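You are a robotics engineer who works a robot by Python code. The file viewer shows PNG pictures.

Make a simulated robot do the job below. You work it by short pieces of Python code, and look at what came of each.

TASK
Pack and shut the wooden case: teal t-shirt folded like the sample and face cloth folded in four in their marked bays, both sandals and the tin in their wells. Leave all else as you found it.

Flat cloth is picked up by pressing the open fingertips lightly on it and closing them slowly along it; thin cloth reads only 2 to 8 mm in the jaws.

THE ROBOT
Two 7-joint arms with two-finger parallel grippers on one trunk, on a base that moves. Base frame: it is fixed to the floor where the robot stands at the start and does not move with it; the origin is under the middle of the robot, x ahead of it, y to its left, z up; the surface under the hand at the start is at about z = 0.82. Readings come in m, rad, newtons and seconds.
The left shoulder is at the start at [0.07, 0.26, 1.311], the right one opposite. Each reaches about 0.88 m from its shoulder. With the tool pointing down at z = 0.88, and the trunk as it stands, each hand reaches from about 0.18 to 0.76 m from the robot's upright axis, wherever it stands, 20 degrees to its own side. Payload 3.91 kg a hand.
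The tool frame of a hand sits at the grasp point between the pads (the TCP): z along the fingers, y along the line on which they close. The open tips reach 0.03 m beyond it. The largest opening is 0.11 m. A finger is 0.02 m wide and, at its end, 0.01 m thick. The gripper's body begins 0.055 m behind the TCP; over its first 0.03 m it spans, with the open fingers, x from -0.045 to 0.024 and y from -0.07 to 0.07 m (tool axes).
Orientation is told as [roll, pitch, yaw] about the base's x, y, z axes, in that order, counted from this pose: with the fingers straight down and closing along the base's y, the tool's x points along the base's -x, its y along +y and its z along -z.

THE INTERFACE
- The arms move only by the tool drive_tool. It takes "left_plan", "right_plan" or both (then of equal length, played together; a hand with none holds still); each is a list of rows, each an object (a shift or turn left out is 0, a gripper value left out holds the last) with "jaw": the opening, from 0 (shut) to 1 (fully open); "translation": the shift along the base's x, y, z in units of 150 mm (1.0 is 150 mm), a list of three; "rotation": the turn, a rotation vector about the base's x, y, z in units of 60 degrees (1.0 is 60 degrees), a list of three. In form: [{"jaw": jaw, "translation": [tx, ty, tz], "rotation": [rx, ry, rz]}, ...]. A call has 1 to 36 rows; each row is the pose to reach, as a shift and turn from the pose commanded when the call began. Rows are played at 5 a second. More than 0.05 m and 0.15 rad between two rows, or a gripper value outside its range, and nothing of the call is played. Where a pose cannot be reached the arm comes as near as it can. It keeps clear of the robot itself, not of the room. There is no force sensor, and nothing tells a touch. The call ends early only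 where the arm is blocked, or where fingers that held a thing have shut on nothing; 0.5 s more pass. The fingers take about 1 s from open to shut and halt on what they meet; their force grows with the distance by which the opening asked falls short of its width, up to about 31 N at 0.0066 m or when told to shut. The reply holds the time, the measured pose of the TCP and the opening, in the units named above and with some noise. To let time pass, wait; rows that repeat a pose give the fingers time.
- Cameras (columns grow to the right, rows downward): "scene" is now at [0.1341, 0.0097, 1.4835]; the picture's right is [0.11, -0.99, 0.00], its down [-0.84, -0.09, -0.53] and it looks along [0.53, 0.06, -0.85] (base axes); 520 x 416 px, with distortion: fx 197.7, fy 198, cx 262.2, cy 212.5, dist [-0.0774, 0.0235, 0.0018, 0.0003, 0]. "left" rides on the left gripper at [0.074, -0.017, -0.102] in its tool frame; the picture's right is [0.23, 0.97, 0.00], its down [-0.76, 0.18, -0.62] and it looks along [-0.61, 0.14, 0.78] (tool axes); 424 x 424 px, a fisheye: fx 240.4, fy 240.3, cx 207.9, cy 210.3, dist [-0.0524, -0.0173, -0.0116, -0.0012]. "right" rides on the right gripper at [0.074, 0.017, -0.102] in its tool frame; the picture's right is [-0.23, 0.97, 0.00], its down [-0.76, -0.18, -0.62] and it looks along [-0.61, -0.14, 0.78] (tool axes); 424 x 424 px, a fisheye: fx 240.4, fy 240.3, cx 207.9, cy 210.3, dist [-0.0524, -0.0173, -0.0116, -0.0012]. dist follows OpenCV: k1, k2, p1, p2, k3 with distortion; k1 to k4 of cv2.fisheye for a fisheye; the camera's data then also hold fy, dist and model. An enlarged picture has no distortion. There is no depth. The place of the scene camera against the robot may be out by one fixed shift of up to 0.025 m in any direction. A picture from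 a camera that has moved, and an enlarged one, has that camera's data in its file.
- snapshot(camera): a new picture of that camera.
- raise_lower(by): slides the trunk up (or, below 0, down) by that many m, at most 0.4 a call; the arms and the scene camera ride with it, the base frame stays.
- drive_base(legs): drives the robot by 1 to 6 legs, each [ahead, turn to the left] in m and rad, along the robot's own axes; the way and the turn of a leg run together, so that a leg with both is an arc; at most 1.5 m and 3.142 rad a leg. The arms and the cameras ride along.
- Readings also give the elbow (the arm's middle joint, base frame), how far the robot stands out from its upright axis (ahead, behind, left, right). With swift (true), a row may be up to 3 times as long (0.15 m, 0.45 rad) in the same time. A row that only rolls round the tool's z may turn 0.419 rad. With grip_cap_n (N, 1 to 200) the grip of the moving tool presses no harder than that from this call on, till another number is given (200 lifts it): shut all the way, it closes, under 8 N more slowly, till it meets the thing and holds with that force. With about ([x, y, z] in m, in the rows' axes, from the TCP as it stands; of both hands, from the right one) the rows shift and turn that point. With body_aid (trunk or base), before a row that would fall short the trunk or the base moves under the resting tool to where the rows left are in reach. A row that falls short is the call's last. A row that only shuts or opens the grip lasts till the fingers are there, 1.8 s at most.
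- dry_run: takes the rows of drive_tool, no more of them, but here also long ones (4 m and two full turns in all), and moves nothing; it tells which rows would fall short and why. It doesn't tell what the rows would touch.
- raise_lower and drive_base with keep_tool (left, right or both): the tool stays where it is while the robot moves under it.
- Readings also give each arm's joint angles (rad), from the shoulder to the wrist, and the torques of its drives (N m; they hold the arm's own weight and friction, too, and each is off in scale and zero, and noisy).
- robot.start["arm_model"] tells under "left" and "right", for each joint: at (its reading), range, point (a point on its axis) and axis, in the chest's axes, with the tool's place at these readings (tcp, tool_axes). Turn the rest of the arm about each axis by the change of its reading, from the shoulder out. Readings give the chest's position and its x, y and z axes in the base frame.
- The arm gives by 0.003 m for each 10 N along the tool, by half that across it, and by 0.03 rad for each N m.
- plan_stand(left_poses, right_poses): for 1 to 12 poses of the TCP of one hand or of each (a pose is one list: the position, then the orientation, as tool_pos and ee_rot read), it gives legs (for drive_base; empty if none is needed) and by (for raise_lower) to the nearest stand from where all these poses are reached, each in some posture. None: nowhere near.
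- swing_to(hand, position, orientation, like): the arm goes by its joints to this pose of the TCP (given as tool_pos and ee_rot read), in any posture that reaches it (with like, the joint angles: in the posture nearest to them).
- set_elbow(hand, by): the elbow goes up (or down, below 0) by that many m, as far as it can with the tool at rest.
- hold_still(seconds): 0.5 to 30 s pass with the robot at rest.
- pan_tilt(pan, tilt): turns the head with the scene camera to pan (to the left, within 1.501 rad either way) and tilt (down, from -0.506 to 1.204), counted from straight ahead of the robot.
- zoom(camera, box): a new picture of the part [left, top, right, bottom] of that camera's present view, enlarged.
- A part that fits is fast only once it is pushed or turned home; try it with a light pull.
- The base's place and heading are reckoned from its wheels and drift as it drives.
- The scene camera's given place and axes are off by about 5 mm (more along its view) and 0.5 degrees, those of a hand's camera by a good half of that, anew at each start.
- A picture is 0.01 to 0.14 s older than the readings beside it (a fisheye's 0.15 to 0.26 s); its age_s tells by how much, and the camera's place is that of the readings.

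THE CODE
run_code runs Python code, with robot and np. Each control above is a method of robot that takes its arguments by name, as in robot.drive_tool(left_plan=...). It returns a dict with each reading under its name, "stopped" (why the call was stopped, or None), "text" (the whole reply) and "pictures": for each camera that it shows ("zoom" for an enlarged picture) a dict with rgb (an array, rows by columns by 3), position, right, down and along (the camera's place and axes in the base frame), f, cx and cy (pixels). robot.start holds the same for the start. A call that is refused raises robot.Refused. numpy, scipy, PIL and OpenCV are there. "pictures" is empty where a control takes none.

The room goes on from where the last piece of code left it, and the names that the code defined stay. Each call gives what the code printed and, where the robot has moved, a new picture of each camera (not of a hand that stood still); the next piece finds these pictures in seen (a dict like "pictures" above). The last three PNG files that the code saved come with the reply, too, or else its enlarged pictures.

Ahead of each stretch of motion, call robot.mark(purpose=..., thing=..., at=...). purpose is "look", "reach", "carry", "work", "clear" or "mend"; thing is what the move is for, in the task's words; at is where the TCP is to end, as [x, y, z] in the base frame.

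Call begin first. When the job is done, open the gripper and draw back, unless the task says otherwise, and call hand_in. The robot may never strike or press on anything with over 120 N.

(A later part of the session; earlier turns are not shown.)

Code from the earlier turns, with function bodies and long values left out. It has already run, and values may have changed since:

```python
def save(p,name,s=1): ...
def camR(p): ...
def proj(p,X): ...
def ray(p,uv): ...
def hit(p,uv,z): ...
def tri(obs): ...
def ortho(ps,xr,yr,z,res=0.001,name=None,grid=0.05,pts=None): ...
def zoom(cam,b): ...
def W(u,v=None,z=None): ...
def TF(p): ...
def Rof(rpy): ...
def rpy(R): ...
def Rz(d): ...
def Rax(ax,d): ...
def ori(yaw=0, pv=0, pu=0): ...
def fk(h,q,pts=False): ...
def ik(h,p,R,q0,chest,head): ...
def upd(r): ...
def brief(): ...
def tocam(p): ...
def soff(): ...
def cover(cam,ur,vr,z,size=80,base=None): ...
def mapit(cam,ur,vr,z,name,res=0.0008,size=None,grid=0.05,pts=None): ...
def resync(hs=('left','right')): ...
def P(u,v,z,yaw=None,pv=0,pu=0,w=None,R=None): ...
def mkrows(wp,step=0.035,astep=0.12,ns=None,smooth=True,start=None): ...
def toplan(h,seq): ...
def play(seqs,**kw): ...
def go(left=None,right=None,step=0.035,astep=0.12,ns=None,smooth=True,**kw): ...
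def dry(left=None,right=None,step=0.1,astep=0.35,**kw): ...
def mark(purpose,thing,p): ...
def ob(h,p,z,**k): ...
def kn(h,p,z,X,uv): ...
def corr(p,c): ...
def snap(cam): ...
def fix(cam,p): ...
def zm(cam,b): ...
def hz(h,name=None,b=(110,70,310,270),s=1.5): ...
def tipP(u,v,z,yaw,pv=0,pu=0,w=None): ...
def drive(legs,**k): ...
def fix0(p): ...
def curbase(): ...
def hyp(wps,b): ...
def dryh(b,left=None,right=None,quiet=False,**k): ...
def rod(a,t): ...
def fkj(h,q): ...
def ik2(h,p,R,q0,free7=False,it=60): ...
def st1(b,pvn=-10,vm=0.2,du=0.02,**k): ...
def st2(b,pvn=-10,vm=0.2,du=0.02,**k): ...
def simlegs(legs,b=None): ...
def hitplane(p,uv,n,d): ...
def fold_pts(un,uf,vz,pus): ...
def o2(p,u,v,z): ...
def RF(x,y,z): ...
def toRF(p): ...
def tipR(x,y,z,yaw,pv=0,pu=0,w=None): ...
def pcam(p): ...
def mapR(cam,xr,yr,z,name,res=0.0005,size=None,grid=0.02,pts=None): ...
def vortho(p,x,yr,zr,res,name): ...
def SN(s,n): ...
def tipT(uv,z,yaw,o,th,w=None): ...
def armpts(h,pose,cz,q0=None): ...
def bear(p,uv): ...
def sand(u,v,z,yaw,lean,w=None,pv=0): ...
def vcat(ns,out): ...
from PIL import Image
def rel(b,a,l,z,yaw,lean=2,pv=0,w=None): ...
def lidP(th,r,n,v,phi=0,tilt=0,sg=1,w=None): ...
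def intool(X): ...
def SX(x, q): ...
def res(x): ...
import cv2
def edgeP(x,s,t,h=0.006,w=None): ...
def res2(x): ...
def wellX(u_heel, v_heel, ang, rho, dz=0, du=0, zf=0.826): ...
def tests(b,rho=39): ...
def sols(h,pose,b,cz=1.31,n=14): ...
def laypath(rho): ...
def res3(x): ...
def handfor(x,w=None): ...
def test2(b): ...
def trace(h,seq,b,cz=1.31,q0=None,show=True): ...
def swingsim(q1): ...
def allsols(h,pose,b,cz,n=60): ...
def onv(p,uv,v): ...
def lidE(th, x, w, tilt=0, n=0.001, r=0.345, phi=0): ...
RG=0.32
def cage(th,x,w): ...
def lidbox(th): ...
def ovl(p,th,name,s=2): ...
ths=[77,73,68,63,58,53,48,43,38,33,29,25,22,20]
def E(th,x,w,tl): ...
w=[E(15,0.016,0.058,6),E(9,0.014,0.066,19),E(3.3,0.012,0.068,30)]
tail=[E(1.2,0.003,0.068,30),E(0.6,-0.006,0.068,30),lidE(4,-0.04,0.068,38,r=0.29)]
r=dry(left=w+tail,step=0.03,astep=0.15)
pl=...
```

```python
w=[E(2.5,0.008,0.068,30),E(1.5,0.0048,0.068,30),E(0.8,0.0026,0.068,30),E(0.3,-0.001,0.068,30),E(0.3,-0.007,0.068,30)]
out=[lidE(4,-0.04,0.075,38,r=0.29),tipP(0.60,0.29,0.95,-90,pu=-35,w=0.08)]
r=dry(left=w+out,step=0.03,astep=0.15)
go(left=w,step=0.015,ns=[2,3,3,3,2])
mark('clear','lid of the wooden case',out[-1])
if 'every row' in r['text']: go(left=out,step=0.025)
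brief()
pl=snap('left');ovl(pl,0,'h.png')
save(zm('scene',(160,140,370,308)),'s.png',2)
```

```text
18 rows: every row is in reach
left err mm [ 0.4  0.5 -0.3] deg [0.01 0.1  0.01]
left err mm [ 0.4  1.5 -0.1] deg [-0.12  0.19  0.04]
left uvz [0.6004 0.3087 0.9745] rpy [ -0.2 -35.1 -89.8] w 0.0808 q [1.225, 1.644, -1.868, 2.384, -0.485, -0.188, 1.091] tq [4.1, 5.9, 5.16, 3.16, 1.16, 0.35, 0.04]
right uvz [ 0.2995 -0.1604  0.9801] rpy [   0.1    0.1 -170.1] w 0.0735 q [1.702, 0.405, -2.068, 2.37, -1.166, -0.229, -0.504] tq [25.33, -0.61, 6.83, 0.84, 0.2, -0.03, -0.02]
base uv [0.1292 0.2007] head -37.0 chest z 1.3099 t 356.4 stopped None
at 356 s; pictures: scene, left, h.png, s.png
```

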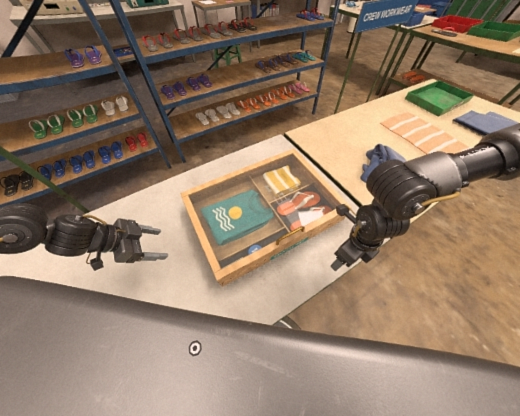

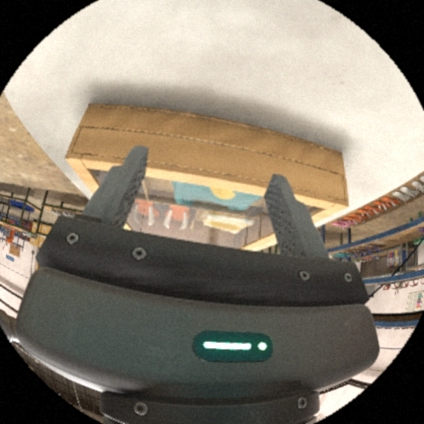

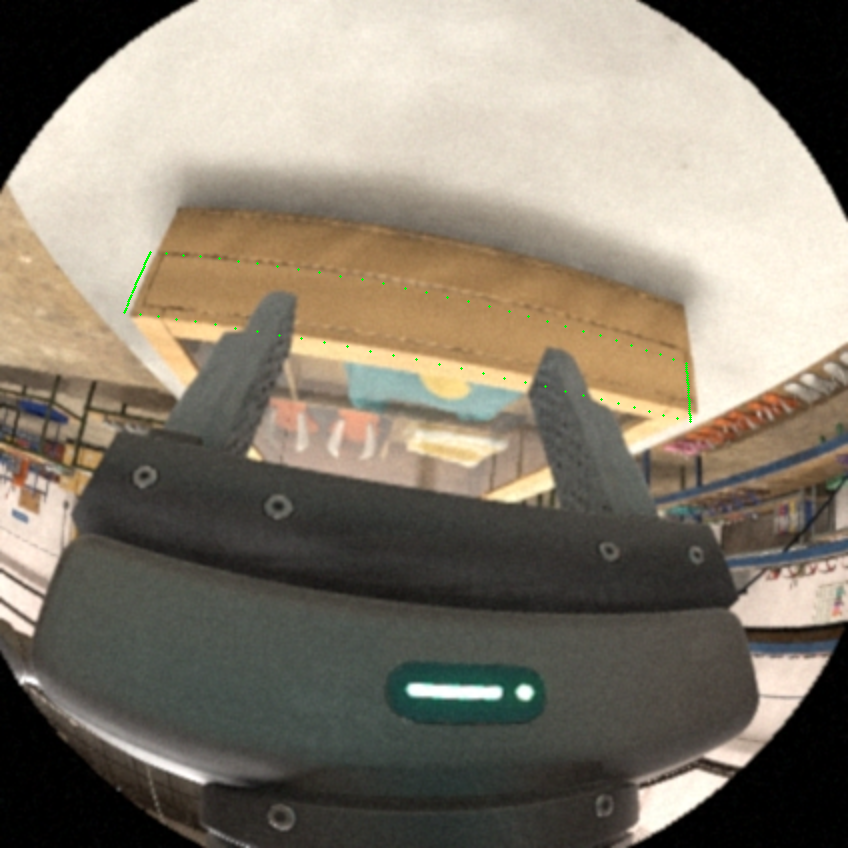

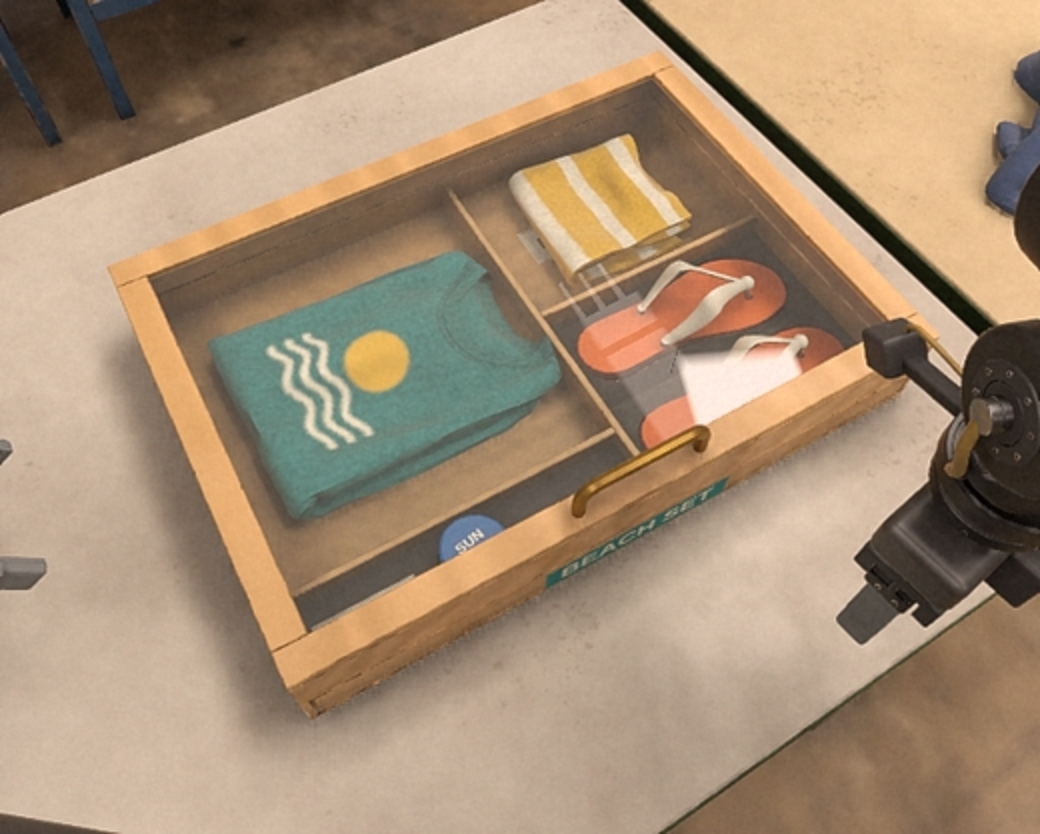

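```python
zl=zm('left',(55,85,145,175));zr=zm('right',(120,0,300,60))
Image.fromarray(np.hstack([cv2.resize(zl['rgb'],(636,636)),cv2.resize(zr['rgb'],(636,636))])).save('h.png')
ts=mapit('scene',(0.20,1.02),(-0.50,0.26),0.82,'o2.png',0.0009,size=110,grid=0.05)
p0=robot.start['pictures']['scene']
try:
    p0f=fix('scene',dict(p0))
except Exception as ex:
    print(ex);p0f=None
if p0f is not None: ortho([p0f],(0.20,1.02),(-0.50,0.26),0.82,0.0009,'o1.png',0.05,None)
```

```text
at 356 s; pictures: h.png, o2.png, o1.png
```

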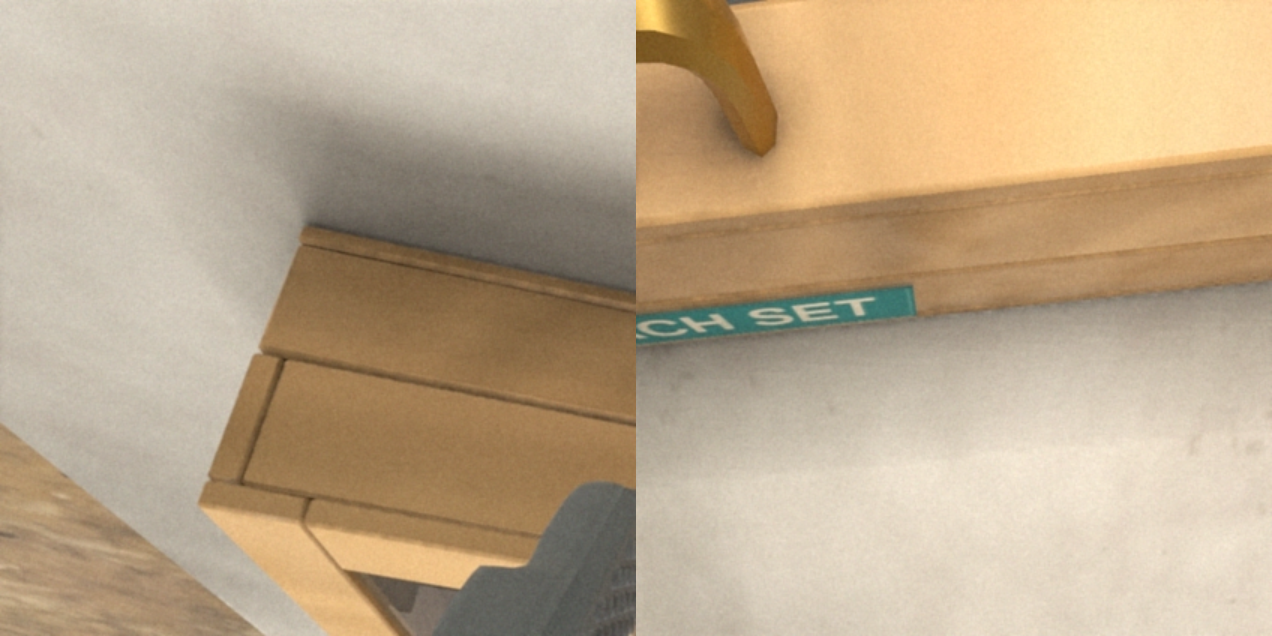

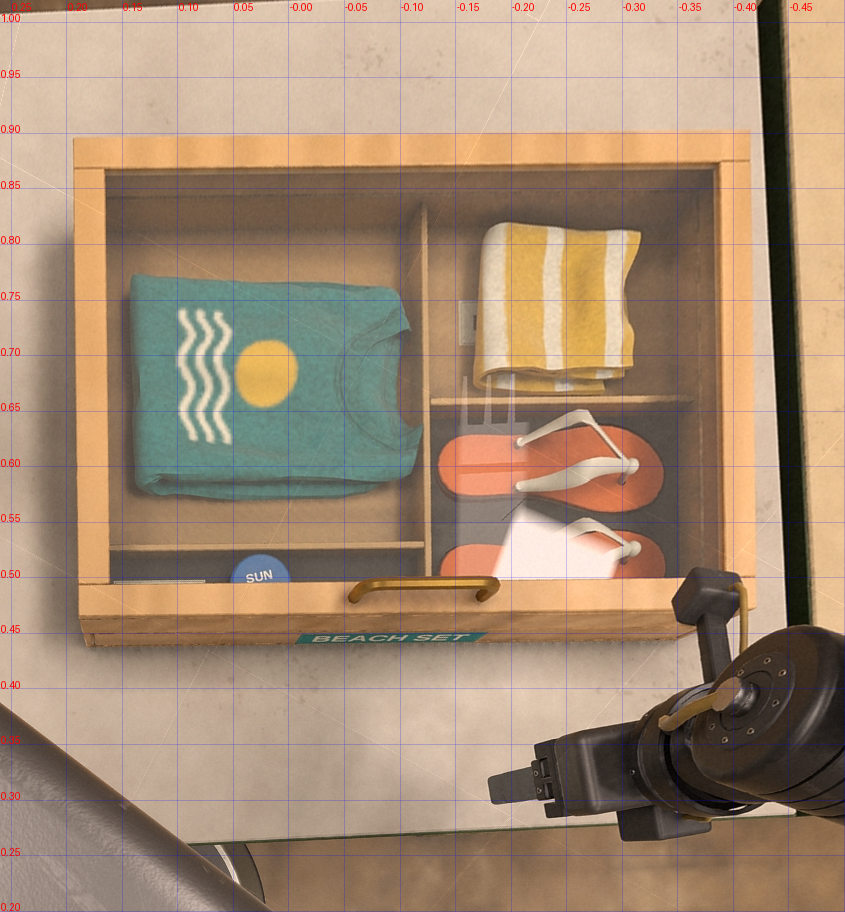

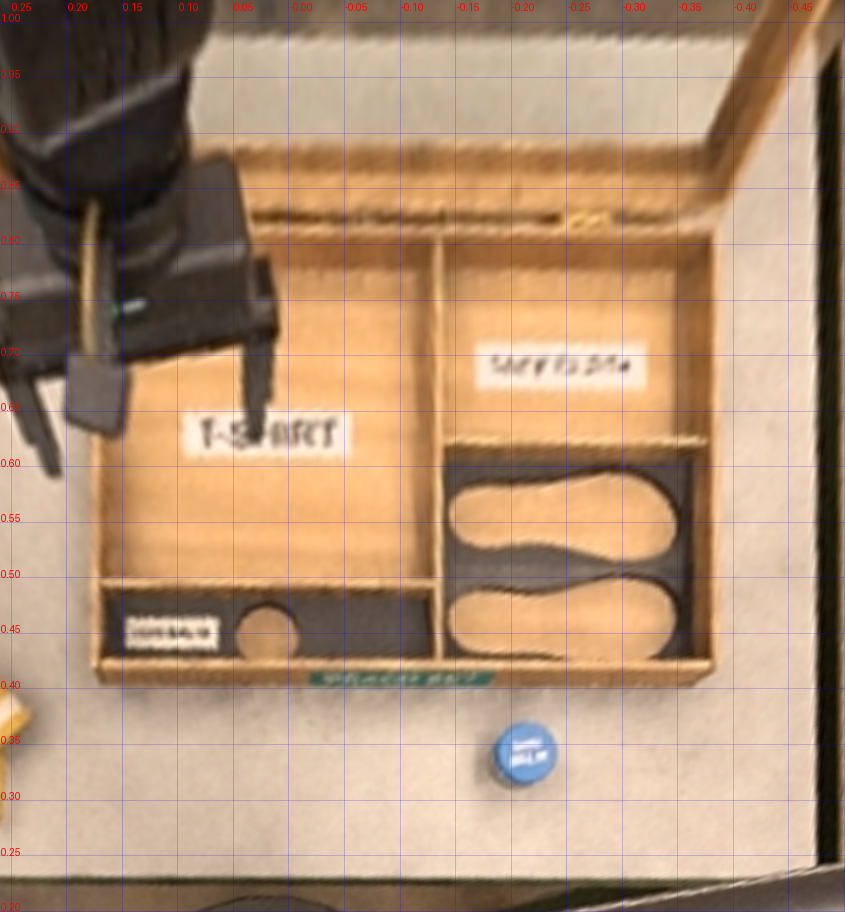

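Request:
hand_in()

```text
Handed in.
```

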